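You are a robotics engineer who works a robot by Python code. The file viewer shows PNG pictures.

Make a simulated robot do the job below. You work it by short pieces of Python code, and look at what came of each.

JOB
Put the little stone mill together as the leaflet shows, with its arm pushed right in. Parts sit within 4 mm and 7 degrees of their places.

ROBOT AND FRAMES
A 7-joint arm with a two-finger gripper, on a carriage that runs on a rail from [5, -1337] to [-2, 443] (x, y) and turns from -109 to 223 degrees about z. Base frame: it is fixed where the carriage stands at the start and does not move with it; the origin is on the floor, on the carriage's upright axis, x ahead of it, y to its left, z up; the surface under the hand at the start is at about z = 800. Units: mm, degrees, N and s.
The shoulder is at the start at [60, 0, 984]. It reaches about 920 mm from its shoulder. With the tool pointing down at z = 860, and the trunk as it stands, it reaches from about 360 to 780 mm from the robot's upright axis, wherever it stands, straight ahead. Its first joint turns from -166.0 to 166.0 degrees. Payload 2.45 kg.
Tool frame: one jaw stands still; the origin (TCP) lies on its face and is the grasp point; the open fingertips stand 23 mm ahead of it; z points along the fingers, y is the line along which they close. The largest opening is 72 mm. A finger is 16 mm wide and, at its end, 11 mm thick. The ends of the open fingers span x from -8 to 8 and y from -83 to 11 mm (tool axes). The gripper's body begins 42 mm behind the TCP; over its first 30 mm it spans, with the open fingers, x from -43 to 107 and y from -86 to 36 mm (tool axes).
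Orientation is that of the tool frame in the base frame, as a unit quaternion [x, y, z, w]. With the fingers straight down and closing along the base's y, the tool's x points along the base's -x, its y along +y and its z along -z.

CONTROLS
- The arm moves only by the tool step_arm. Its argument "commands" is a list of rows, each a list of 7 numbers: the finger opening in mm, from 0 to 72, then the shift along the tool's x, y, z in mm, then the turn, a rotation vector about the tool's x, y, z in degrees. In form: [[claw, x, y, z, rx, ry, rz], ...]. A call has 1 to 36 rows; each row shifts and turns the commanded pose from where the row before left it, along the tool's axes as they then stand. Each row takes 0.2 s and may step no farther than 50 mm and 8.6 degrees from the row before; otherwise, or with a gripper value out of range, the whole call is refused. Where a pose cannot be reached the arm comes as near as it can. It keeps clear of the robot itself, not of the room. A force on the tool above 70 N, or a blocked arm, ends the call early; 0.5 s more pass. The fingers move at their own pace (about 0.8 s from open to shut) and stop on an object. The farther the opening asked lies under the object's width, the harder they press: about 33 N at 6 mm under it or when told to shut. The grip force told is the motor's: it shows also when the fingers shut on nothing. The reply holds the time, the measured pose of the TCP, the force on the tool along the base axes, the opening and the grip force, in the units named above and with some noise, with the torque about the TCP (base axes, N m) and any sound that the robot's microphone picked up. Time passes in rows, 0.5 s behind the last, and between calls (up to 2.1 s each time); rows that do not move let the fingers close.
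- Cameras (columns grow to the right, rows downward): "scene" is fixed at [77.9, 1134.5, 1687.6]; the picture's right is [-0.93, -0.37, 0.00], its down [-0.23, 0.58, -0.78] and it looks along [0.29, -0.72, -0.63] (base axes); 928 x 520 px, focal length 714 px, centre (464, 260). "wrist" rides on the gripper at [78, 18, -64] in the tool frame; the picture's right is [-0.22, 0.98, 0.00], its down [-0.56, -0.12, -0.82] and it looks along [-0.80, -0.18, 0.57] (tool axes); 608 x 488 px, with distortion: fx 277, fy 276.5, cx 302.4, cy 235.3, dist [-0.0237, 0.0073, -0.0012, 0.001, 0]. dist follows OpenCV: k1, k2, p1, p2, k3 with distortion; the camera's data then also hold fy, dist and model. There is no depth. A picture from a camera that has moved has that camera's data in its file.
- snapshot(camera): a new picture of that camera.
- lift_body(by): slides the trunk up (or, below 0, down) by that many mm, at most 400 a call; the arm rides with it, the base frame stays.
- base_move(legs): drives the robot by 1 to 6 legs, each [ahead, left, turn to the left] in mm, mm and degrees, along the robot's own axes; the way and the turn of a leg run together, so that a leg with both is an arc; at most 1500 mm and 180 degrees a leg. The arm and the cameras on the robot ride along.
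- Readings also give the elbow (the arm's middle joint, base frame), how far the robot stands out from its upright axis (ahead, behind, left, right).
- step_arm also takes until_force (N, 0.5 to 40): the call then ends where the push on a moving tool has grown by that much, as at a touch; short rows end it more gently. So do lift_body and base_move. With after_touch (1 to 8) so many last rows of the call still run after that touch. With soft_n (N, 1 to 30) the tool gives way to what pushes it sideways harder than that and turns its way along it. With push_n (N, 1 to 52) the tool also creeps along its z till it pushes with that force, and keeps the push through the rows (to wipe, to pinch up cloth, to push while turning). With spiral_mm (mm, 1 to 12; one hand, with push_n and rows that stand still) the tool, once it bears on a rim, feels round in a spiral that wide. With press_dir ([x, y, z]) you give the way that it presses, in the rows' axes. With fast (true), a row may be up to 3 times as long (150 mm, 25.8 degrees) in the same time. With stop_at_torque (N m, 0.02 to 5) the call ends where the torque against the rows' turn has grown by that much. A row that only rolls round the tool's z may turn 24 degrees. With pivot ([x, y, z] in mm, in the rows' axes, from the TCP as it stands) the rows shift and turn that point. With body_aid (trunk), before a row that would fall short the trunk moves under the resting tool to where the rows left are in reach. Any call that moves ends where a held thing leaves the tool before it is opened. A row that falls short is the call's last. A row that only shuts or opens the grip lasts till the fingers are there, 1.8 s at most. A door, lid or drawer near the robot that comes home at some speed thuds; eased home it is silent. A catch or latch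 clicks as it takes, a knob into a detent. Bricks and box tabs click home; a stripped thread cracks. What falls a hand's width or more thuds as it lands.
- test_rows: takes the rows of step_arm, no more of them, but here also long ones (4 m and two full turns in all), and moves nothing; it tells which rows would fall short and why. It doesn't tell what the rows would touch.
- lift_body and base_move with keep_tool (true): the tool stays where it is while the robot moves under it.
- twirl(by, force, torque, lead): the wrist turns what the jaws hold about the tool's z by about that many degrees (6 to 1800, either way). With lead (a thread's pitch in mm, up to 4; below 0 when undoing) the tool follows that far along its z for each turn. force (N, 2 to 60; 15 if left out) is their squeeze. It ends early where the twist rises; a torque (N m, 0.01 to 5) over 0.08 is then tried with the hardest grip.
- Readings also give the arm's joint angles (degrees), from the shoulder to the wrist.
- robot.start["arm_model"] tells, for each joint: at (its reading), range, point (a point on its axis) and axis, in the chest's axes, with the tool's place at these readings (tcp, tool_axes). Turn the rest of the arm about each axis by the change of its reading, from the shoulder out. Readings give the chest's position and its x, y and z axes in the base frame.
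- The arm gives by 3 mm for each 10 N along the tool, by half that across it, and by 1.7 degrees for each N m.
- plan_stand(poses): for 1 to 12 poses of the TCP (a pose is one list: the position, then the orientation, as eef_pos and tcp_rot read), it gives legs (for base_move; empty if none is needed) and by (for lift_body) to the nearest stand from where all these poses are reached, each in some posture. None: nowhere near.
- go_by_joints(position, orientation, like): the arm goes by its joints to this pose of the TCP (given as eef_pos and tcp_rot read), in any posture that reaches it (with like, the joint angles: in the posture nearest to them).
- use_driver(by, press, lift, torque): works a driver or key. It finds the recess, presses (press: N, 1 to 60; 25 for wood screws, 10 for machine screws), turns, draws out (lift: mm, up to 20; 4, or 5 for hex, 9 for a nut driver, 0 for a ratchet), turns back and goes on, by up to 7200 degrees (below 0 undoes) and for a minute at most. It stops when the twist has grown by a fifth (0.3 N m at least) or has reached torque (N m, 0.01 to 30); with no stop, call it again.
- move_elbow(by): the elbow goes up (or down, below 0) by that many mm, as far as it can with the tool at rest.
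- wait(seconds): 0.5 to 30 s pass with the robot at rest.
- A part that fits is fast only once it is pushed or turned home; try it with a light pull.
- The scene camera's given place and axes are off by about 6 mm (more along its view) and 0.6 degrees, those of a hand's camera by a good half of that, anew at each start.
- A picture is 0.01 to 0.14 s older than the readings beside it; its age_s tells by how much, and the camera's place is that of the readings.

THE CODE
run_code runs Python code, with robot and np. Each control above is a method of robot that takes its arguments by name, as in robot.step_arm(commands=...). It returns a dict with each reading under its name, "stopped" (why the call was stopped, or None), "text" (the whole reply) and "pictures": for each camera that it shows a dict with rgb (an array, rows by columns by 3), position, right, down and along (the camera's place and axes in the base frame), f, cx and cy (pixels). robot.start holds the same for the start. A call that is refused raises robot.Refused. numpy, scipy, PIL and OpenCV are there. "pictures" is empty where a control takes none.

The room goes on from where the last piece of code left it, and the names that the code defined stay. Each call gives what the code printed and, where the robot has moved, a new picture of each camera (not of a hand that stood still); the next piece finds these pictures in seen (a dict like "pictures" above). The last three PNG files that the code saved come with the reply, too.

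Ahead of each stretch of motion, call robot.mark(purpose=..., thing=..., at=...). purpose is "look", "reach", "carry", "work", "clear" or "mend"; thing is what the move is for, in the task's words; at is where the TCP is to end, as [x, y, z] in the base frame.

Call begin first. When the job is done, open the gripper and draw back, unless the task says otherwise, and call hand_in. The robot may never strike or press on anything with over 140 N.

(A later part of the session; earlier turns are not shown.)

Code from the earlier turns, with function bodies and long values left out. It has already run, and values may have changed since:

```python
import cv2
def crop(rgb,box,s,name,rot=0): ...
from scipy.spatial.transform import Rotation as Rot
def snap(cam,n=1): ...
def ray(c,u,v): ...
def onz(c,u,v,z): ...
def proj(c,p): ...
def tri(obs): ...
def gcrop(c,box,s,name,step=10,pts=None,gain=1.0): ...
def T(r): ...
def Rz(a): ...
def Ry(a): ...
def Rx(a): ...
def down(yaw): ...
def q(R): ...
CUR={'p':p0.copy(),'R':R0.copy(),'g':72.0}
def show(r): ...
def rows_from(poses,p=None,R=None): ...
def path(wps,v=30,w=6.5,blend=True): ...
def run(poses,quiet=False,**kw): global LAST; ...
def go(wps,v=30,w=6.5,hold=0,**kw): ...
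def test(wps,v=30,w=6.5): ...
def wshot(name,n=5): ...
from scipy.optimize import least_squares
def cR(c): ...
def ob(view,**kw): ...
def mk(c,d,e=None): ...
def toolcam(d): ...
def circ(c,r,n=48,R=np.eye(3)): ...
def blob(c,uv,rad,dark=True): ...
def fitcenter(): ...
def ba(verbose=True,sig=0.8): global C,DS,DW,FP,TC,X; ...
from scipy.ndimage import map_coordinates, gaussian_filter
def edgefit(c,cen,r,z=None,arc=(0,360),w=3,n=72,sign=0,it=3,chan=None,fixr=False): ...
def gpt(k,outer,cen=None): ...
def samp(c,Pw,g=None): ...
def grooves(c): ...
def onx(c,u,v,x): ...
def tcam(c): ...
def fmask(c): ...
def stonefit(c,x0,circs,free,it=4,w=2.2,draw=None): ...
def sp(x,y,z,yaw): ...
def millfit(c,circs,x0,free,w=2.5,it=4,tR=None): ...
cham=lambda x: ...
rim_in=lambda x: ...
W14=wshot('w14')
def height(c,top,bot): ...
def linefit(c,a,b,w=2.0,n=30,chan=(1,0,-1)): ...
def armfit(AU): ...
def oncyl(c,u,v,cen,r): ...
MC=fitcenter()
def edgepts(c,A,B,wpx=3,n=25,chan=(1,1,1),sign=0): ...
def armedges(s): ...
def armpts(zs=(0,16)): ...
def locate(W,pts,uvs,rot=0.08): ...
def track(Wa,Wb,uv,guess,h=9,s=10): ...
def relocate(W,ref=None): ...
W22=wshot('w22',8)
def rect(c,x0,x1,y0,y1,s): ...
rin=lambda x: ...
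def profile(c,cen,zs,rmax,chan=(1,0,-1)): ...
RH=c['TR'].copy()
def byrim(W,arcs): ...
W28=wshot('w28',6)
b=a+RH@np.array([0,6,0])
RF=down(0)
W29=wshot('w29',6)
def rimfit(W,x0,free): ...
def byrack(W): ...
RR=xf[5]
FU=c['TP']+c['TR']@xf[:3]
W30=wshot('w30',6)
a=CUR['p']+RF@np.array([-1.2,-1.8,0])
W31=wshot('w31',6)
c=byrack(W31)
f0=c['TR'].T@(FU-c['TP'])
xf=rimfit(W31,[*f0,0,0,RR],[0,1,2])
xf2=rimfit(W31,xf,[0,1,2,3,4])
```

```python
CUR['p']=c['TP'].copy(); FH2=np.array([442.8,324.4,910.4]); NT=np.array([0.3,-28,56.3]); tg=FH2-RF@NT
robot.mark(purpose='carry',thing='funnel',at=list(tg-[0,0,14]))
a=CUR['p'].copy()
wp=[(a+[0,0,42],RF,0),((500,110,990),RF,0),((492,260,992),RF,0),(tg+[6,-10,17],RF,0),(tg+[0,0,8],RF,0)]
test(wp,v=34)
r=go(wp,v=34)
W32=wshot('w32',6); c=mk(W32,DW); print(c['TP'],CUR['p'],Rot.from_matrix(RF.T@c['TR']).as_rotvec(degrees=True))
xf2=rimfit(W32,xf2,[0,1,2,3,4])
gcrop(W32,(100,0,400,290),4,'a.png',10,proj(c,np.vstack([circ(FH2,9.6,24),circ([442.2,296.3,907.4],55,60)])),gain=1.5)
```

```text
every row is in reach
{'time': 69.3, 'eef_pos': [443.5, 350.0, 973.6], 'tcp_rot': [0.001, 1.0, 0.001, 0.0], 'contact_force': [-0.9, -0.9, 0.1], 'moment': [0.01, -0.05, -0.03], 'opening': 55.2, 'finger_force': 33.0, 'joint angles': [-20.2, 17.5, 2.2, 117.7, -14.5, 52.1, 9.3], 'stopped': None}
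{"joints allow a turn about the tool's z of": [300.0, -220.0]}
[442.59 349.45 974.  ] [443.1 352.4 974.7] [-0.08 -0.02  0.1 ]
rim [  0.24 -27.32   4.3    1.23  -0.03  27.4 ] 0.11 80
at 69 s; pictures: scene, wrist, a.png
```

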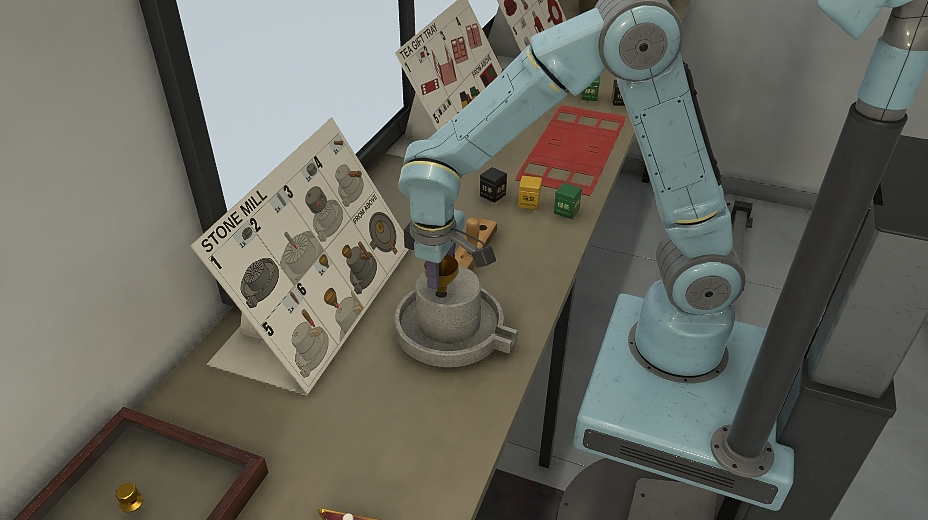

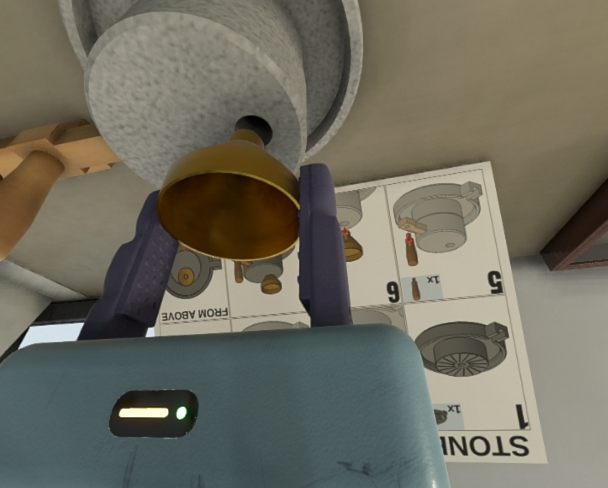

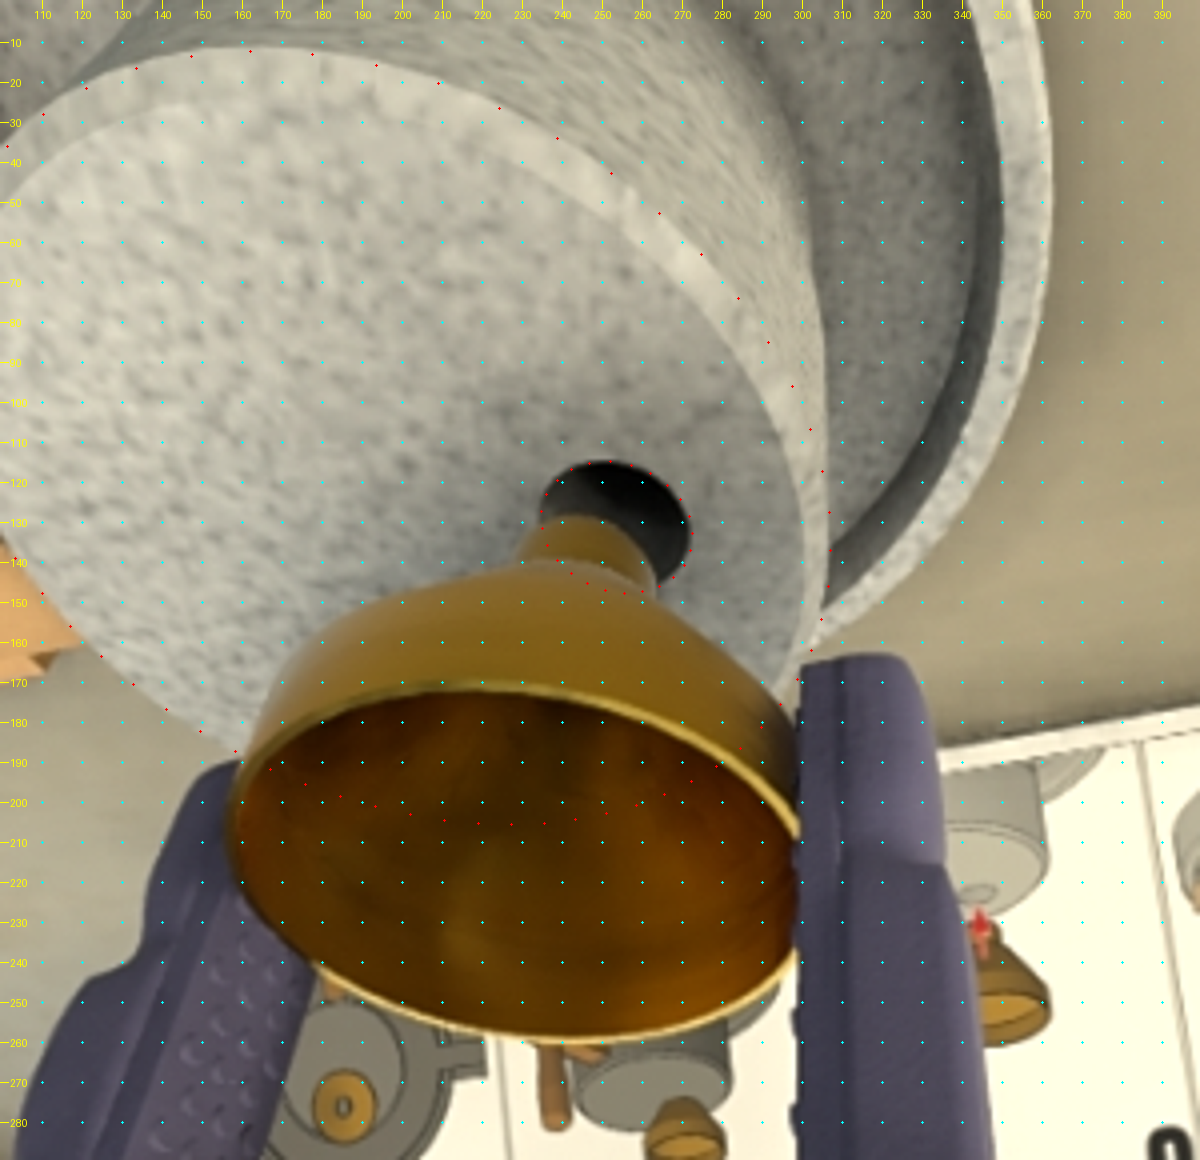

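```python
CI2=[('top',-10,130,0),('top',-130,-75,0),('cham',-25,90,0),('hole',-40,120,1)]
def stone_state(W,guess=np.array([442.2,296.3,910.4])):
    c=mk(W,DW); Rrel=Rot.from_matrix(c['TR'].T@RF).as_rotvec(degrees=True)
    xs=stonefit(W,[*(c['TR'].T@(guess-c['TP'])),Rrel[0],Rrel[1],91,52,47,28,9.6],CI2,[0,1,2,5],w=1.8,it=5)
    xm=millfit(c,[(rin,35,125,1),(rin,235,262,1)],[*MC,-25.1,86.8],[0,1,2])
    cen=c['TP']+c['TR']@xs[:3]; print('upper',cen,'offset',cen-xm[:3]); return xs,xm
xs,xm=stone_state(W32)
Rf=Rot.from_rotvec(np.radians([1.0,0.1,0])).as_matrix(); nt=xf2[:3]+Rf@[0,0,52]; print('neck',nt)
gcrop(W32,(215,105,285,160),16,'a.png',5,proj(TC,np.vstack([circ(nt,7.5,24),circ(nt-Rf@[0,0,4],9,24)])),gain=1.6)
```

```text
fit [  0.61 -53.57  63.94   0.08   0.02  91.88  52.    47.    28.     9.6 ] med px 0.13 188 hole [ -0.31 -25.59  63.98] bottom centre [  0.63 -53.64 110.94]
mill [441.77 293.93 862.16 -25.1   86.8 ] med 0.05 65
upper [441.89 295.96 909.98] offset [ 0.13  2.03 47.82]
neck [  0.33 -28.23  56.29]
at 69 s; pictures: a.png
```

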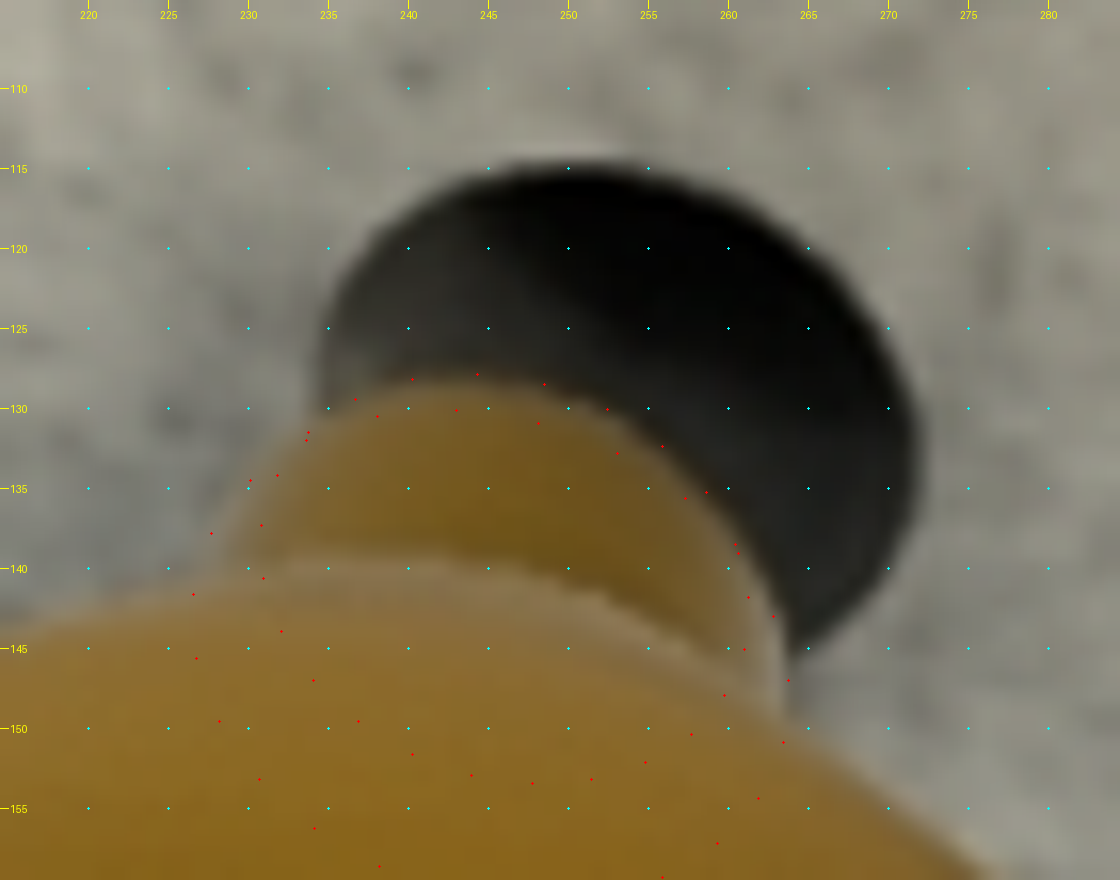

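```python
CUR['p']=c['TP']+(MC-xm[:3]); a=CUR['p']+RF@np.array([-0.6,2.1,0])
r=run([(a-[0,0,z],RF,0) for z in (2,5,8,11,14,17,19,20.5,22,23.2,24.4,25.5)],until_force=4)
W33=wshot('w33',6); c=mk(W33,DW); print(c['TP'],a)
CI2=[('top',-10,100,0),('top',-130,-75,0),('cham',-25,80,0)]
def stone_state(W,guess=np.array([442.2,296.2,910.4])):
    c=mk(W,DW); Rrel=Rot.from_matrix(c['TR'].T@RF).as_rotvec(degrees=True)
    xm=millfit(c,[(rin,35,125,1),(rin,235,262,1)],[*MC,-25.1,86.8],[0,1,2])
    xs=stonefit(W,[*(c['TR'].T@(guess+xm[:3]-MC-c['TP'])),Rrel[0],Rrel[1],91.8,52,47,28,9.6],CI2,[0,1,2],w=1.8,it=5,draw='b.png')
    cen=c['TP']+c['TR']@xs[:3]; print('upper',cen,'offset',cen-xm[:3],'TP',c['TP']+MC-xm[:3]); return xs,xm
xs,xm=stone_state(W33); xf3=rimfit(W33,xf2,[0,1,2,3,4])
```

```text
{'time': 72.4, 'eef_pos': [444.5, 354.5, 951.6], 'tcp_rot': [0.001, 1.0, 0.001, 0.0], 'contact_force': [-0.5, -0.9, -0.2], 'moment': [-0.02, 0.01, -0.04], 'opening': 55.2, 'finger_force': 32.5, 'joint angles': [-20.6, 20.1, 2.2, 118.8, -13.5, 47.8, 11.1], 'stopped': "stopped in row 12: the force on the tool changed by as much as was asked; the commanded pose now lies on the row's line, as far along as the tool got"}
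{"joints allow a turn about the tool's z of": [300.0, -220.0], 'stopped in row 12': "the force on the tool changed by as much as was asked; the commanded pose now lies on the row's line, as far along as the tool got"}
[444.68 354.31 950.48] [443.46 351.74 974.4 ]
mill [441.87 294.79 861.77 -25.1   86.8 ] med 0.05 66
fit [  2.3  -57.48  40.86   0.05  -0.08  91.8   52.    47.    28.     9.6 ] med px 0.17 129 hole [  1.42 -29.49  40.89] bottom centre [  2.23 -57.52  87.86]
upper [442.22 296.87 909.57] offset [ 0.34  2.07 47.8 ] TP [444.85 353.64 951.28]
rim [  2.26 -26.67   2.59   0.75   1.53  27.4 ] 0.09 72
at 72 s; pictures: scene, wrist, b.png
```

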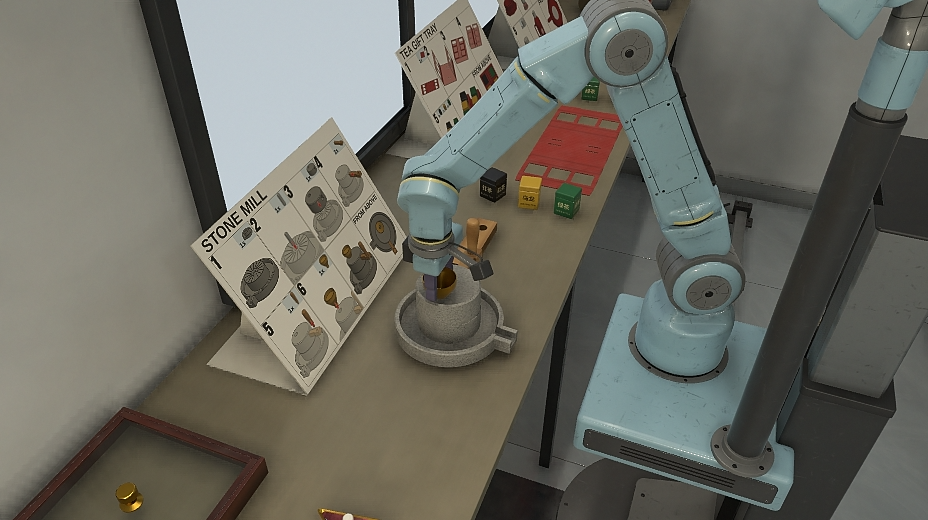

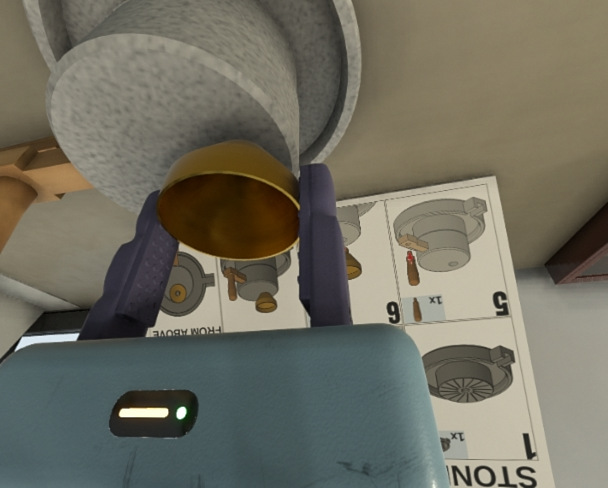

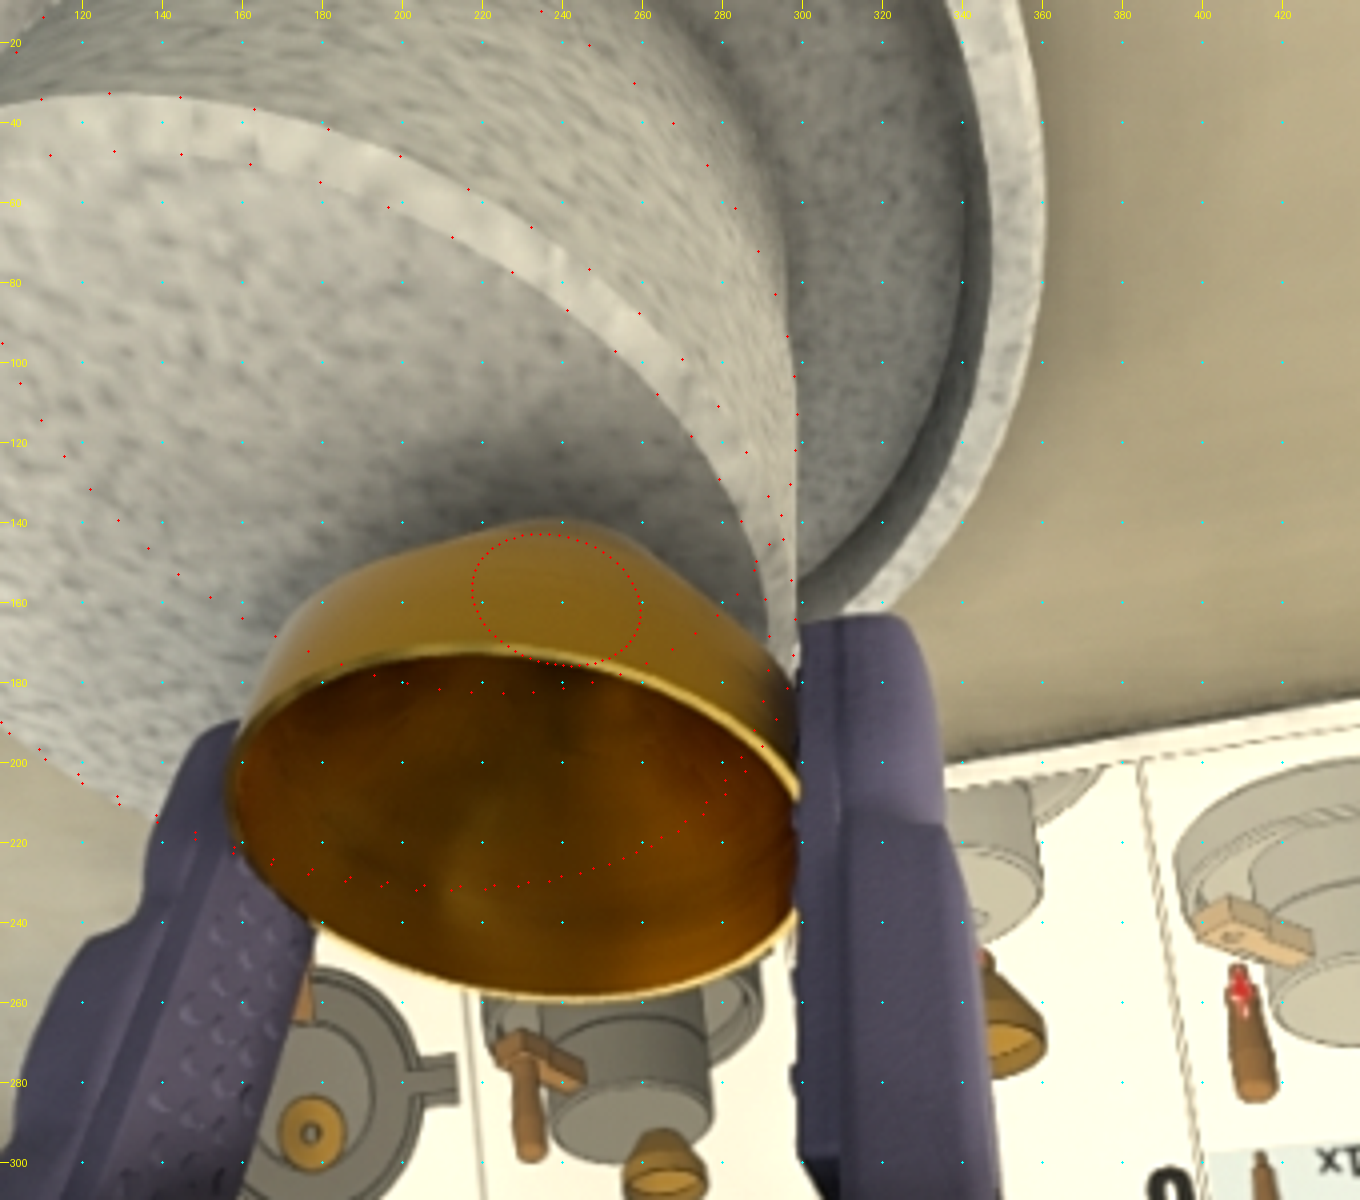

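```python
CUR['p']=np.array([444.85,353.64,951.28]); CUR['R']=RF; a=CUR['p'].copy()
robot.mark(purpose='work',thing='upper stone',at=[443.8,348.6,951.3])
r=run([(a+d,RF,0) for d in ([-0.7,-2,0],[-1,-3.6,0],[-1,-5,0])],until_force=18)
W34=wshot('w34',6); xs,xm=stone_state(W34,np.array([442.2,295,910.4]))
```

```text
{'time': 73.5, 'eef_pos': [442.5, 348.8, 951.9], 'tcp_rot': [-0.001, 1.0, 0.004, 0.001], 'contact_force': [-0.7, 3.4, 2.8], 'moment': [0.17, -0.02, 0.03], 'opening': 55.2, 'finger_force': 32.4, 'joint angles': [-19.8, 19.6, 2.4, 119.6, -12.8, 47.1, 10.2], 'stopped': None}
{"joints allow a turn about the tool's z of": [300.0, -220.0]}
mill [441.73 293.82 863.26 -25.1   86.8 ] med 0.05 66
fit [  1.03 -55.01  40.43   0.45   0.03  91.8   52.    47.    28.     9.6 ] med px 0.16 127 hole [  0.15 -27.02  40.65] bottom centre [  1.06 -55.38  87.42]
upper [441.94 294.23 911.05] offset [ 0.21  0.41 47.79] TP [443.25 349.23 951.22]
at 74 s; pictures: scene, wrist, b.png
```

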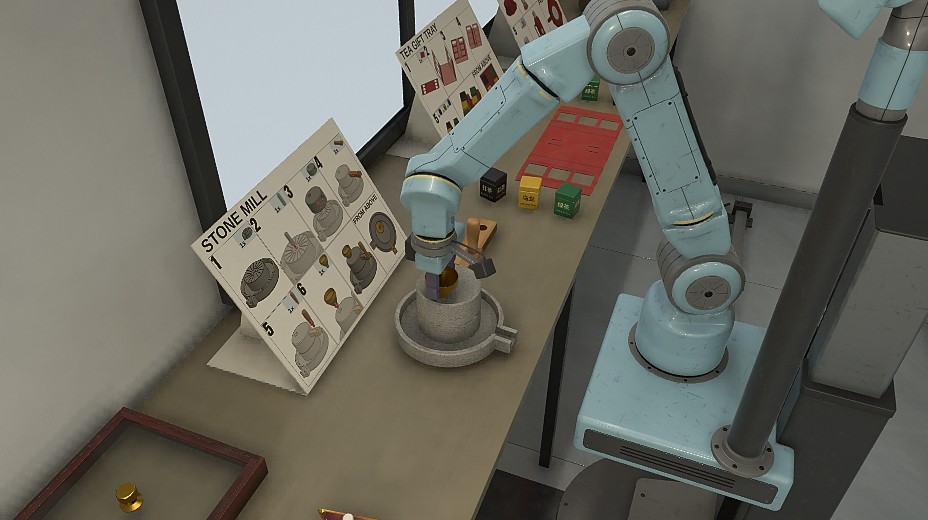

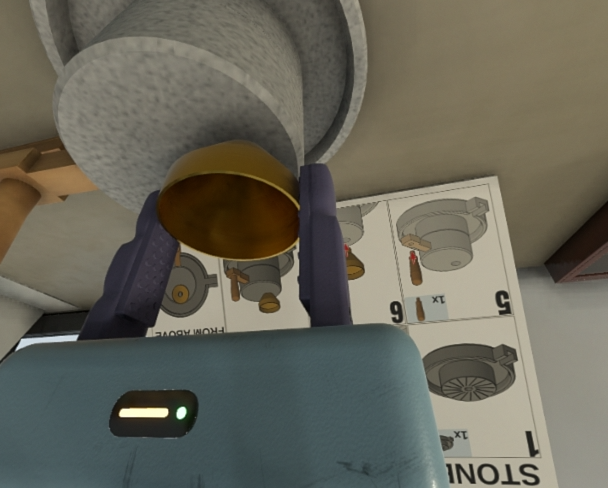

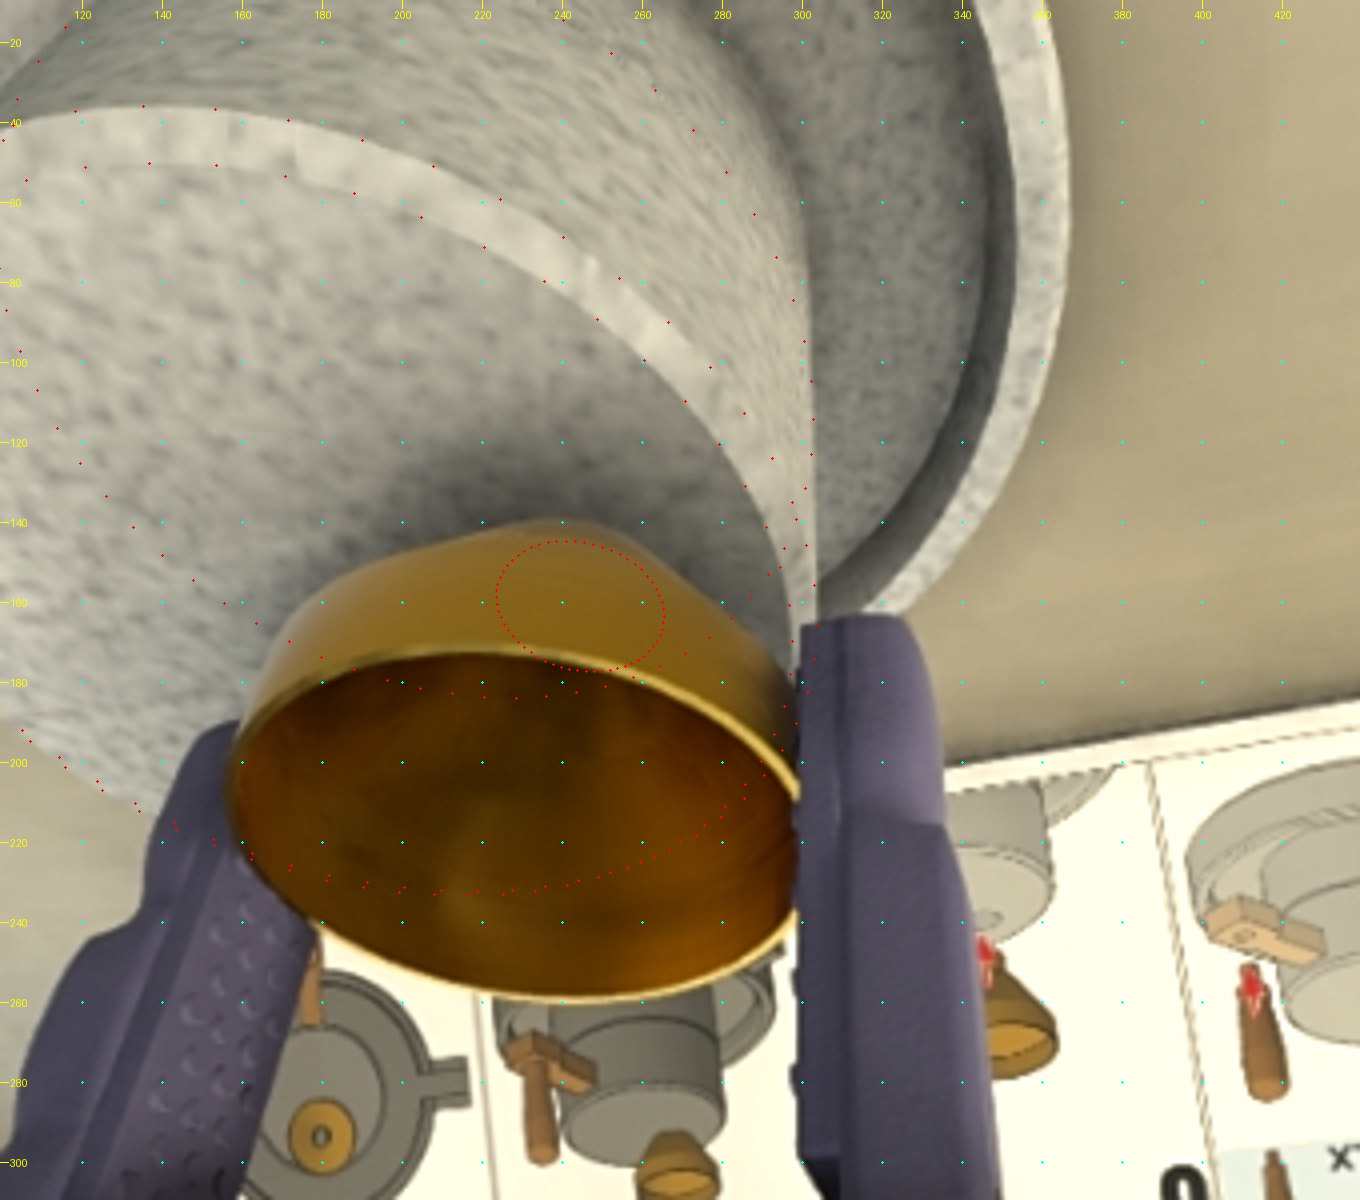

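```python
a=CUR['p'].copy()
robot.mark(purpose='clear',thing='funnel',at=[385,335,1050])
ps=[(a+[0,1.4,0],RF,72),(a+[0,3.5,0.5],RF,72),(a+[0,7,4],RF,72)]
CUR['p'],CUR['g']=ps[-1][0],72
ps+=path([(a+[0,7,40],RF,72),((385,335,1050),RF,72)],v=26)
CUR['p'],CUR['g']=a,0
r=run(ps)
W35=wshot('w35',8); c=mk(W35,DW)
S35=snap('scene',8); gcrop(S35,(380,200,540,380),6,'b.png',10)
gcrop(W35,(0,40,400,330),3.5,'a.png',20,gain=1.3)
```

```text
{'time': 75.8, 'eef_pos': [383.7, 336.7, 1049.9], 'tcp_rot': [0.0, 1.0, -0.001, 0.002], 'contact_force': [0.2, -0.2, -0.6], 'moment': [0.03, 0.01, -0.01], 'opening': 72.1, 'finger_force': 0.1, 'joint angles': [-21.0, 4.0, 2.7, 120.9, -17.8, 64.1, 6.6], 'stopped': None}
{"joints allow a turn about the tool's z of": [160.0, -180.0]}
at 76 s; pictures: scene, wrist, b.png, a.png
```

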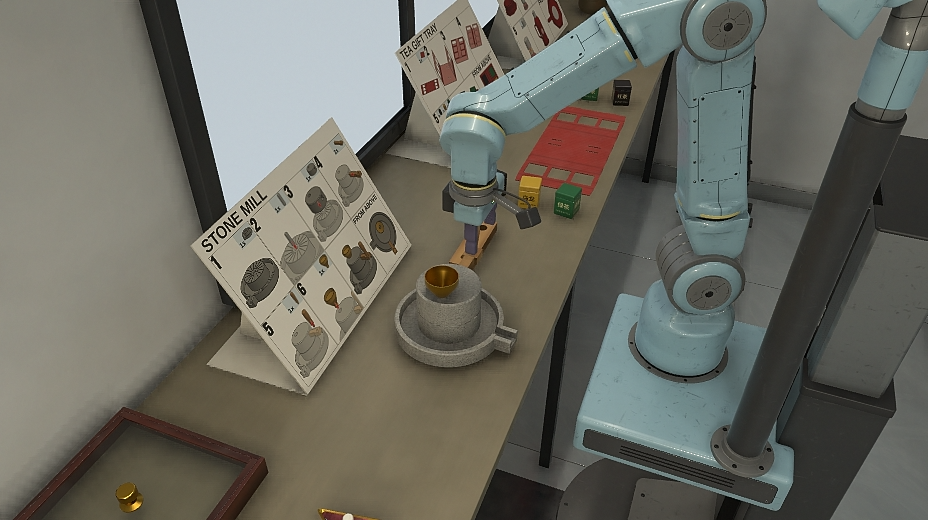

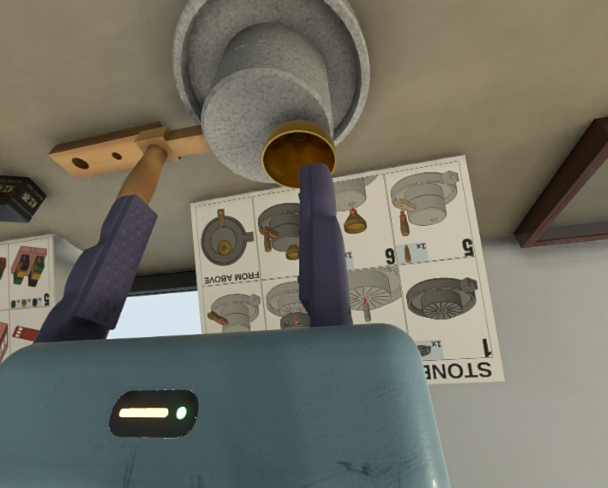

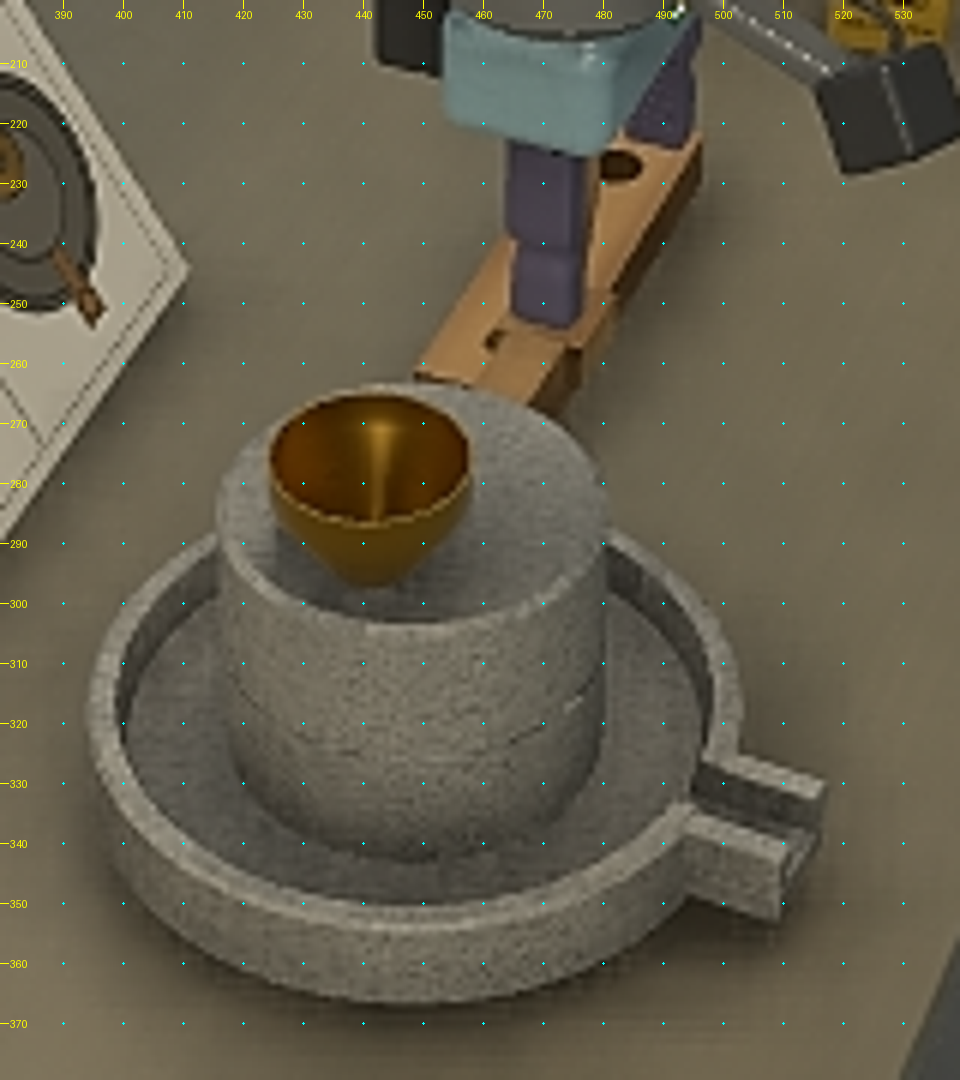

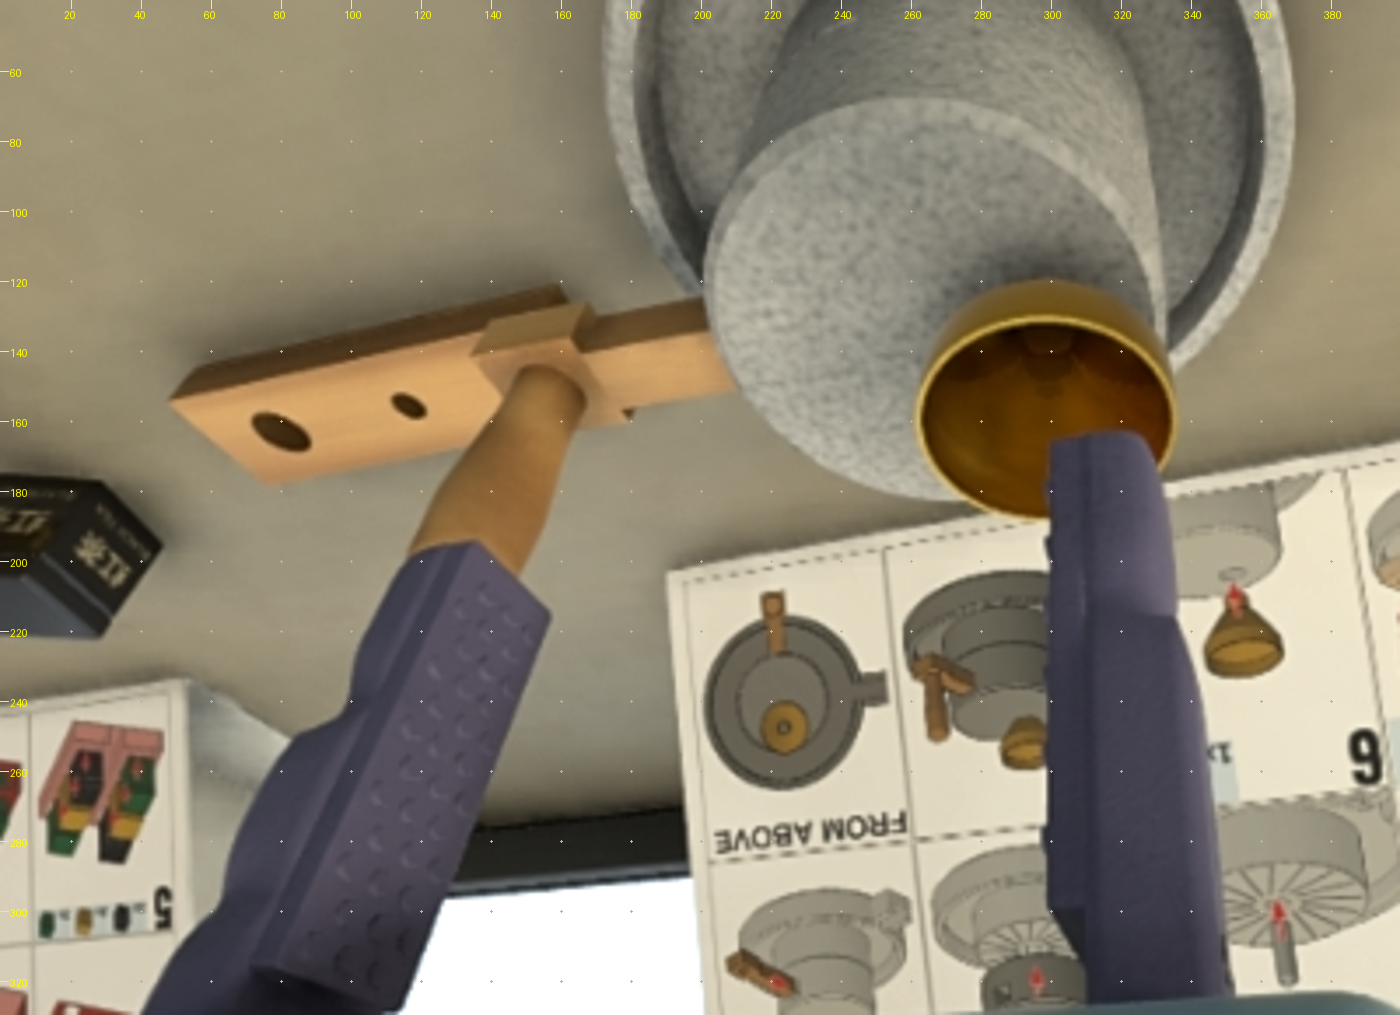

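```python
c=byrim(W35,[(40,150),(210,280)])
Rrel=Rot.from_matrix(c['TR'].T@RF).as_rotvec(degrees=True)
xs=stonefit(W35,[*(c['TR'].T@(np.array([442.2,294.5,910.4])-c['TP'])),Rrel[0],Rrel[1],91.8,52,47,28,9.6],[('top',-10,80,0),('top',-180,-90,0),('cham',-50,80,0)],[0,1,2],w=1.8,it=5)
SCn=c['TP']+c['TR']@xs[:3]; print('stone',SCn-MC)
xf=rimfit(W35,[*(c['TR'].T@(np.array([443,322.5,947])-c['TP'])),0,0,RR],[0,1,2,3,4]); print('funnel rim',c['TP']+c['TR']@xf[:3]-MC)
for z in (899,900):
    pts=[onz(c,*uv,z) for uv in ((133.8,140.5),(163.2,136),(179,160))]; h=(pts[0]+pts[2])/2
    print(z,pts,'hole',h,np.hypot(*(h-MC)[:2]),np.hypot(*(h-SCn)[:2]),np.degrees(np.arctan2(*(h-MC)[[1,0]])))
print(profile(c,h[:2],np.arange(905,950,6),19,chan=(1,0,-1)))
P_=np.vstack([circ(h+[0,0,dz],r_,24) for dz,r_ in ((0,9),(14,9),(44,12))])
gcrop(W35,(105,115,215,215),10,'a.png',10,proj(c,P_),gain=1.3)
gcrop(S35,(450,210,495,275),14,'b.png',5,proj(C['s'],np.vstack([P_,circ(h+[0,0,66],10.5,24)])),gain=1.4)
```

```text
mill [441.9  293.86 862.64 -25.1   86.8 ] med 0.09 110
fit [-56.37 -41.74 139.81   0.02   0.18  91.8   52.    47.    28.     9.6 ] med px 0.12 155 hole [-57.25 -13.75 139.82] bottom centre [-56.22 -41.75 186.81]
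stone [-0.01  0.36 47.95]
rim [-57.13 -14.87 103.03   0.22   0.04  27.4 ] 0.03 72
funnel rim [ 0.6  27.22 84.74]
899 [array([426.14, 172.18, 899.  ]), array([427.75, 201.17, 899.  ]), array([455.05, 199.76, 899.  ])] hole [440.59 185.97 899.  ] 108.16296820819255 108.52505744301372 -90.76598541467489
900 [array([425.57, 173.04, 900.  ]), array([427.18, 201.89, 900.  ]), array([454.35, 200.48, 900.  ])] hole [439.96 186.76 900.  ] 107.38388477417914 107.74590604295824 -91.10957046106724
[[905.  911.  917.  923.  929.  935.  941.  947. ]
 [ 20.2  15.3  15.5  16.   17.6  21.   21.8  23.2]
 [  4.1   1.2   1.1   1.4   0.8  -0.3  -0.4  -0.8]]
at 76 s; pictures: a.png, b.png
```

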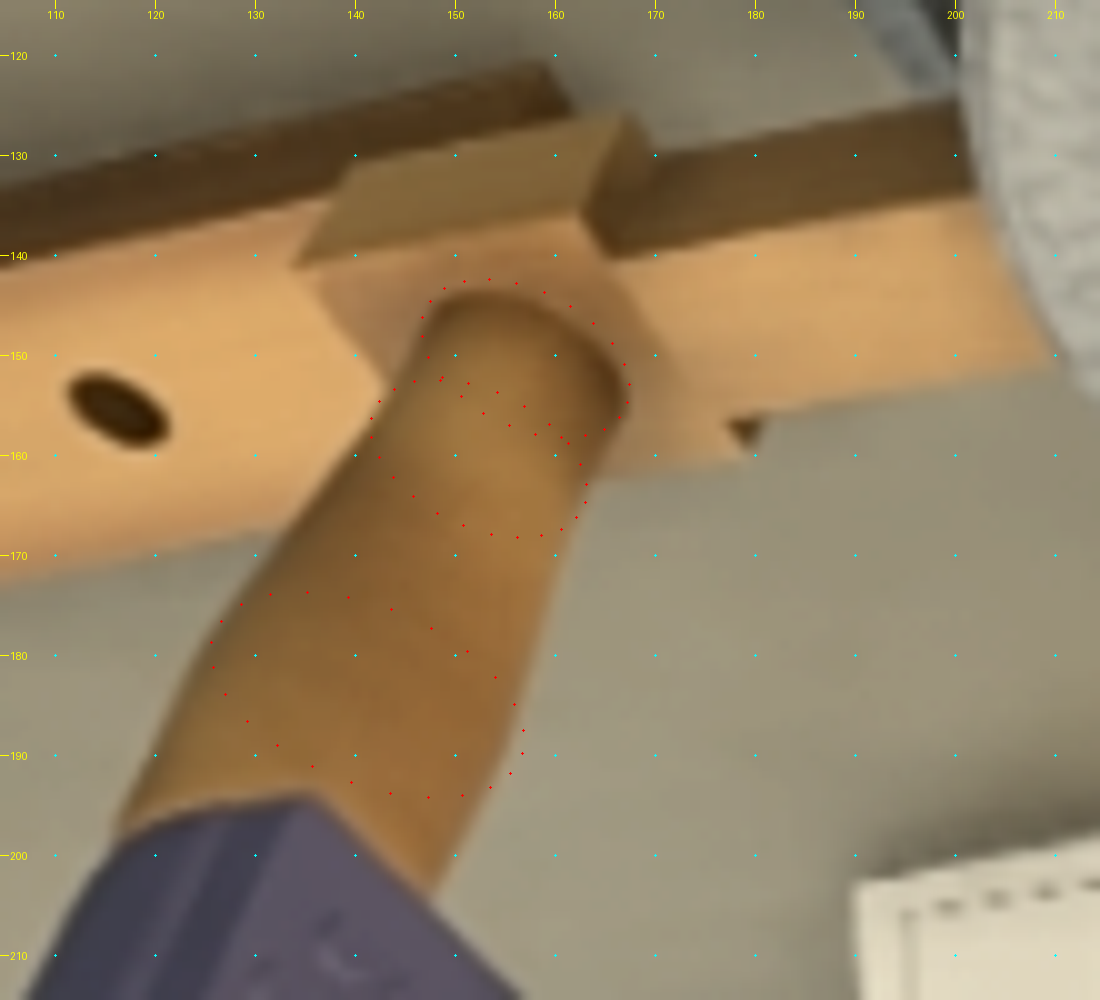

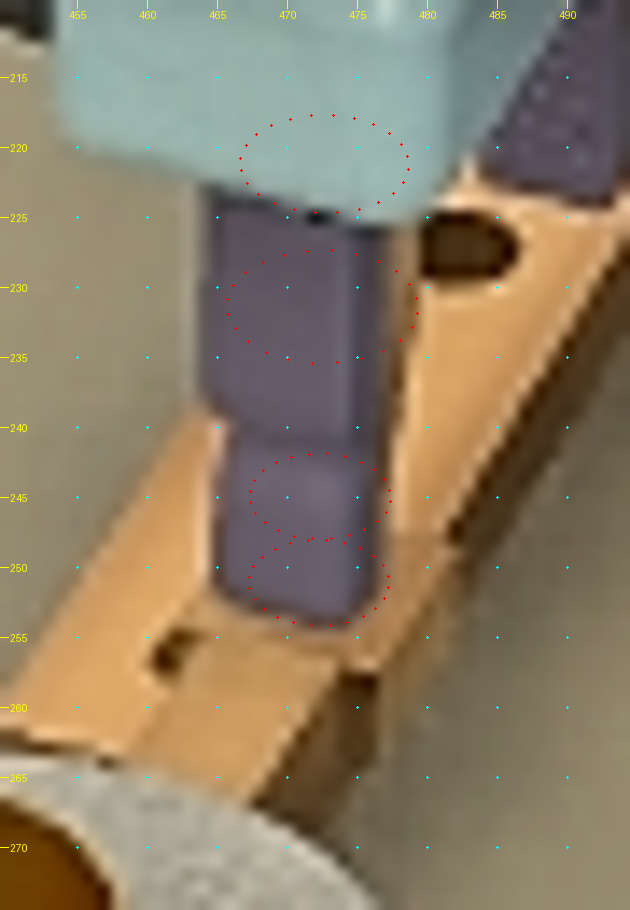

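```python
def ortho(c,z,x0,x1,y0,y1,s):
    xs=np.arange(x0,x1,1/s); ys=np.arange(y1,y0,-1/s); Pw=np.stack([*np.meshgrid(xs+MC[0],ys+MC[1]),np.full((len(ys),len(xs)),z)],-1)
    uv=proj(c,Pw.reshape(-1,3)).reshape(len(ys),len(xs),2).astype(np.float32); return cv2.remap(c['rgb'],uv[...,0],uv[...,1],cv2.INTER_CUBIC)
c35=c
c14=byrim(W14,[(195,240),(30,110)]); c22=byrim(W22,[(195,250),(-40,25),(135,165)]); c28=byrim(W28,[(190,255),(-40,20),(130,165)])
ims=[ortho(k,836.7,-135,-75,-25,35,8) for k in (c14,c22,c28)]
im=np.hstack(ims); gcrop(im,(0,0,im.shape[1],im.shape[0]),1,'a.png',40,gain=1.5)
# centre line of the spout from its wall edges
for nm,k in (('w14',c14),('w22',c22),('w28',c28),('w26',C['w26']),('s',C['s'])):
    u_=np.array([np.cos(np.radians(177)),np.sin(np.radians(177)),0]); n_=np.array([-u_[1],u_[0],0]); ss=np.linspace(-25,25,501)
    Pw=np.array([MC[0],MC[1],836.6])+np.linspace(100,118,19)[:,None,None]*u_+ss[None,:,None]*n_
    pr=np.nanmean(samp(k,Pw),0); d=np.gradient(gaussian_filter(np.nan_to_num(pr),4))
    from scipy.signal import find_peaks
    pk=find_peaks(np.abs(d),height=0.5)[0]; print(nm,[(round(ss[j],1),round(d[j],1)) for j in pk])
# arm direction
for a_,b_ in (((166,140.2),(201,134)),((182,155.8),(208,151.4))):
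    print(linefit(c35,onz(c35,*a_,901),onz(c35,*b_,901),w=2,chan=(1,0.3,-0.8)))
print(tri([(c35,163.0,136),(C['s'],476.5,257.3)]))
```

```text
mill [442.64 294.89 860.86 -25.1   86.8 ] med 0.05 65
mill [443.11 294.3  862.72 -25.1   86.8 ] med 0.09 86
mill [442.22 294.03 861.72 -25.1   86.8 ] med 0.08 81
code61:13: RuntimeWarning: Mean of empty slice
  pr=np.nanmean(samp(k,Pw),0); d=np.gradient(gaussian_filter(np.nan_to_num(pr),4))
w14 [(np.float64(-17.9), np.float64(12.4)), (np.float64(-16.0), np.float64(0.8)), (np.float64(-10.9), np.float64(-3.7)), (np.float64(-4.0), np.float64(-0.5)), (np.float64(-1.6), np.float64(-1.2)), (np.float64(3.6), np.float64(0.5)), (np.float64(7.1), np.float64(2.3)), (np.float64(15.8), np.float64(-2.7))]
w22 [(np.float64(-9.6), np.float64(-2.4)), (np.float64(5.1), np.float64(1.3)), (np.float64(9.3), np.float64(2.8)), (np.float64(17.3), np.float64(-2.3))]
w28 [(np.float64(-9.3), np.float64(-2.9)), (np.float64(4.6), np.float64(1.3)), (np.float64(9.5), np.float64(2.6)), (np.float64(17.6), np.float64(-2.2))]
w26 [(np.float64(-9.6), np.float64(-2.9)), (np.float64(2.3), np.float64(1.5)), (np.float64(9.2), np.float64(2.9)), (np.float64(17.4), np.float64(-2.6))]
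s [(np.float64(-20.8), np.float64(2.0)), (np.float64(-12.4), np.float64(-3.0)), (np.float64(-6.4), np.float64(-0.9)), (np.float64(6.3), np.float64(3.1)), (np.float64(14.6), np.float64(-2.8))]
(array([431.7 , 219.31, 901.  ]), np.float64(88.91207736179655))
(array([449.78, 220.06, 901.  ]), np.float64(88.4081838603454))
(array([425.6 , 203.58, 902.51]), [0.1, 0.1])
at 76 s; pictures: a.png
```

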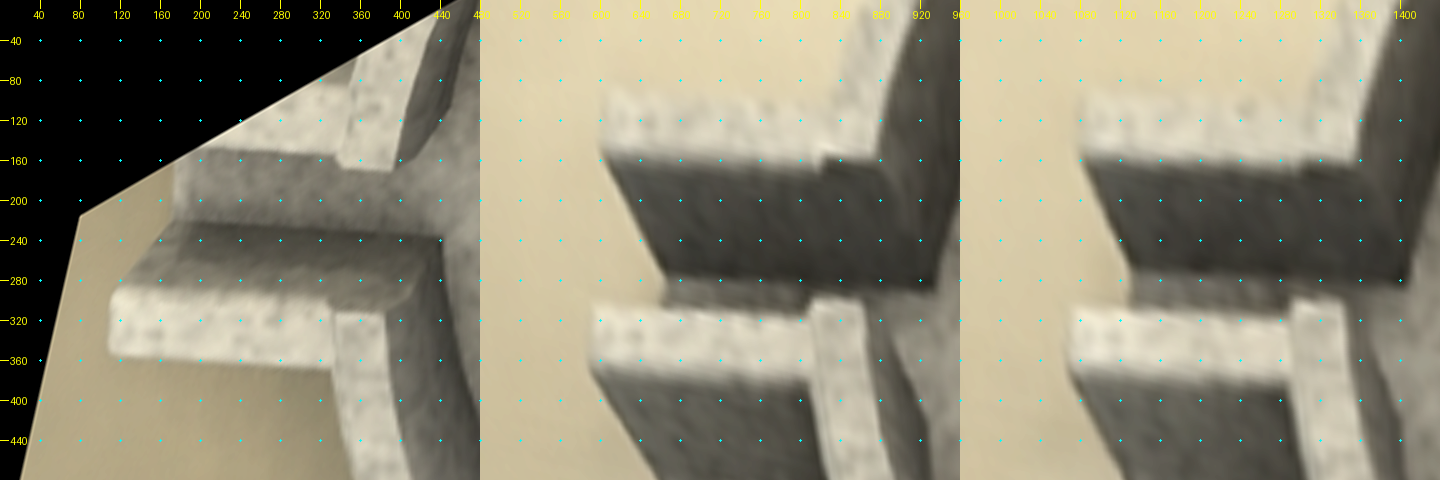

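```python
CUR['p']=c35['TP'].copy(); CUR['R']=RF
robot.mark(purpose='reach',thing='wooden handle',at=[465,181,957])
wp=[((462,195,1008),RF,72),((467,181,990),RF,72),((465.5,181,957),RF,72)]
test(wp)
r=go(wp,v=28)
W36=wshot('w36',6); c=mk(W36,DW); print(c['TP'])
def headpts(h,yaw):
    return h+np.array([(15,-14,0),(15,14,0),(-15,14,0),(-15,-14,0),(15,14,16),(-15,14,16)])@down(yaw).T
gcrop(W36,(200,40,420,260),5,'a.png',10,proj(c,np.vstack([headpts(np.array([440,186.8,900]),88.7),circ([440,185.5,944],12,24)])),gain=1.4)
```

```text
every row is in reach
{'time': 78.0, 'eef_pos': [465.8, 178.7, 955.5], 'tcp_rot': [0.0, 1.0, 0.0, 0.002], 'contact_force': [0.0, -0.5, 0.8], 'moment': [0.0, 0.04, -0.03], 'opening': 72.1, 'finger_force': 0.0, 'joint angles': [-2.9, 18.6, -6.1, 120.6, -9.3, 47.4, -17.5], 'stopped': None}
{"joints allow a turn about the tool's z of": [320.0, -200.0]}
[466.59 178.73 954.6 ]
at 78 s; pictures: scene, wrist, a.png
```

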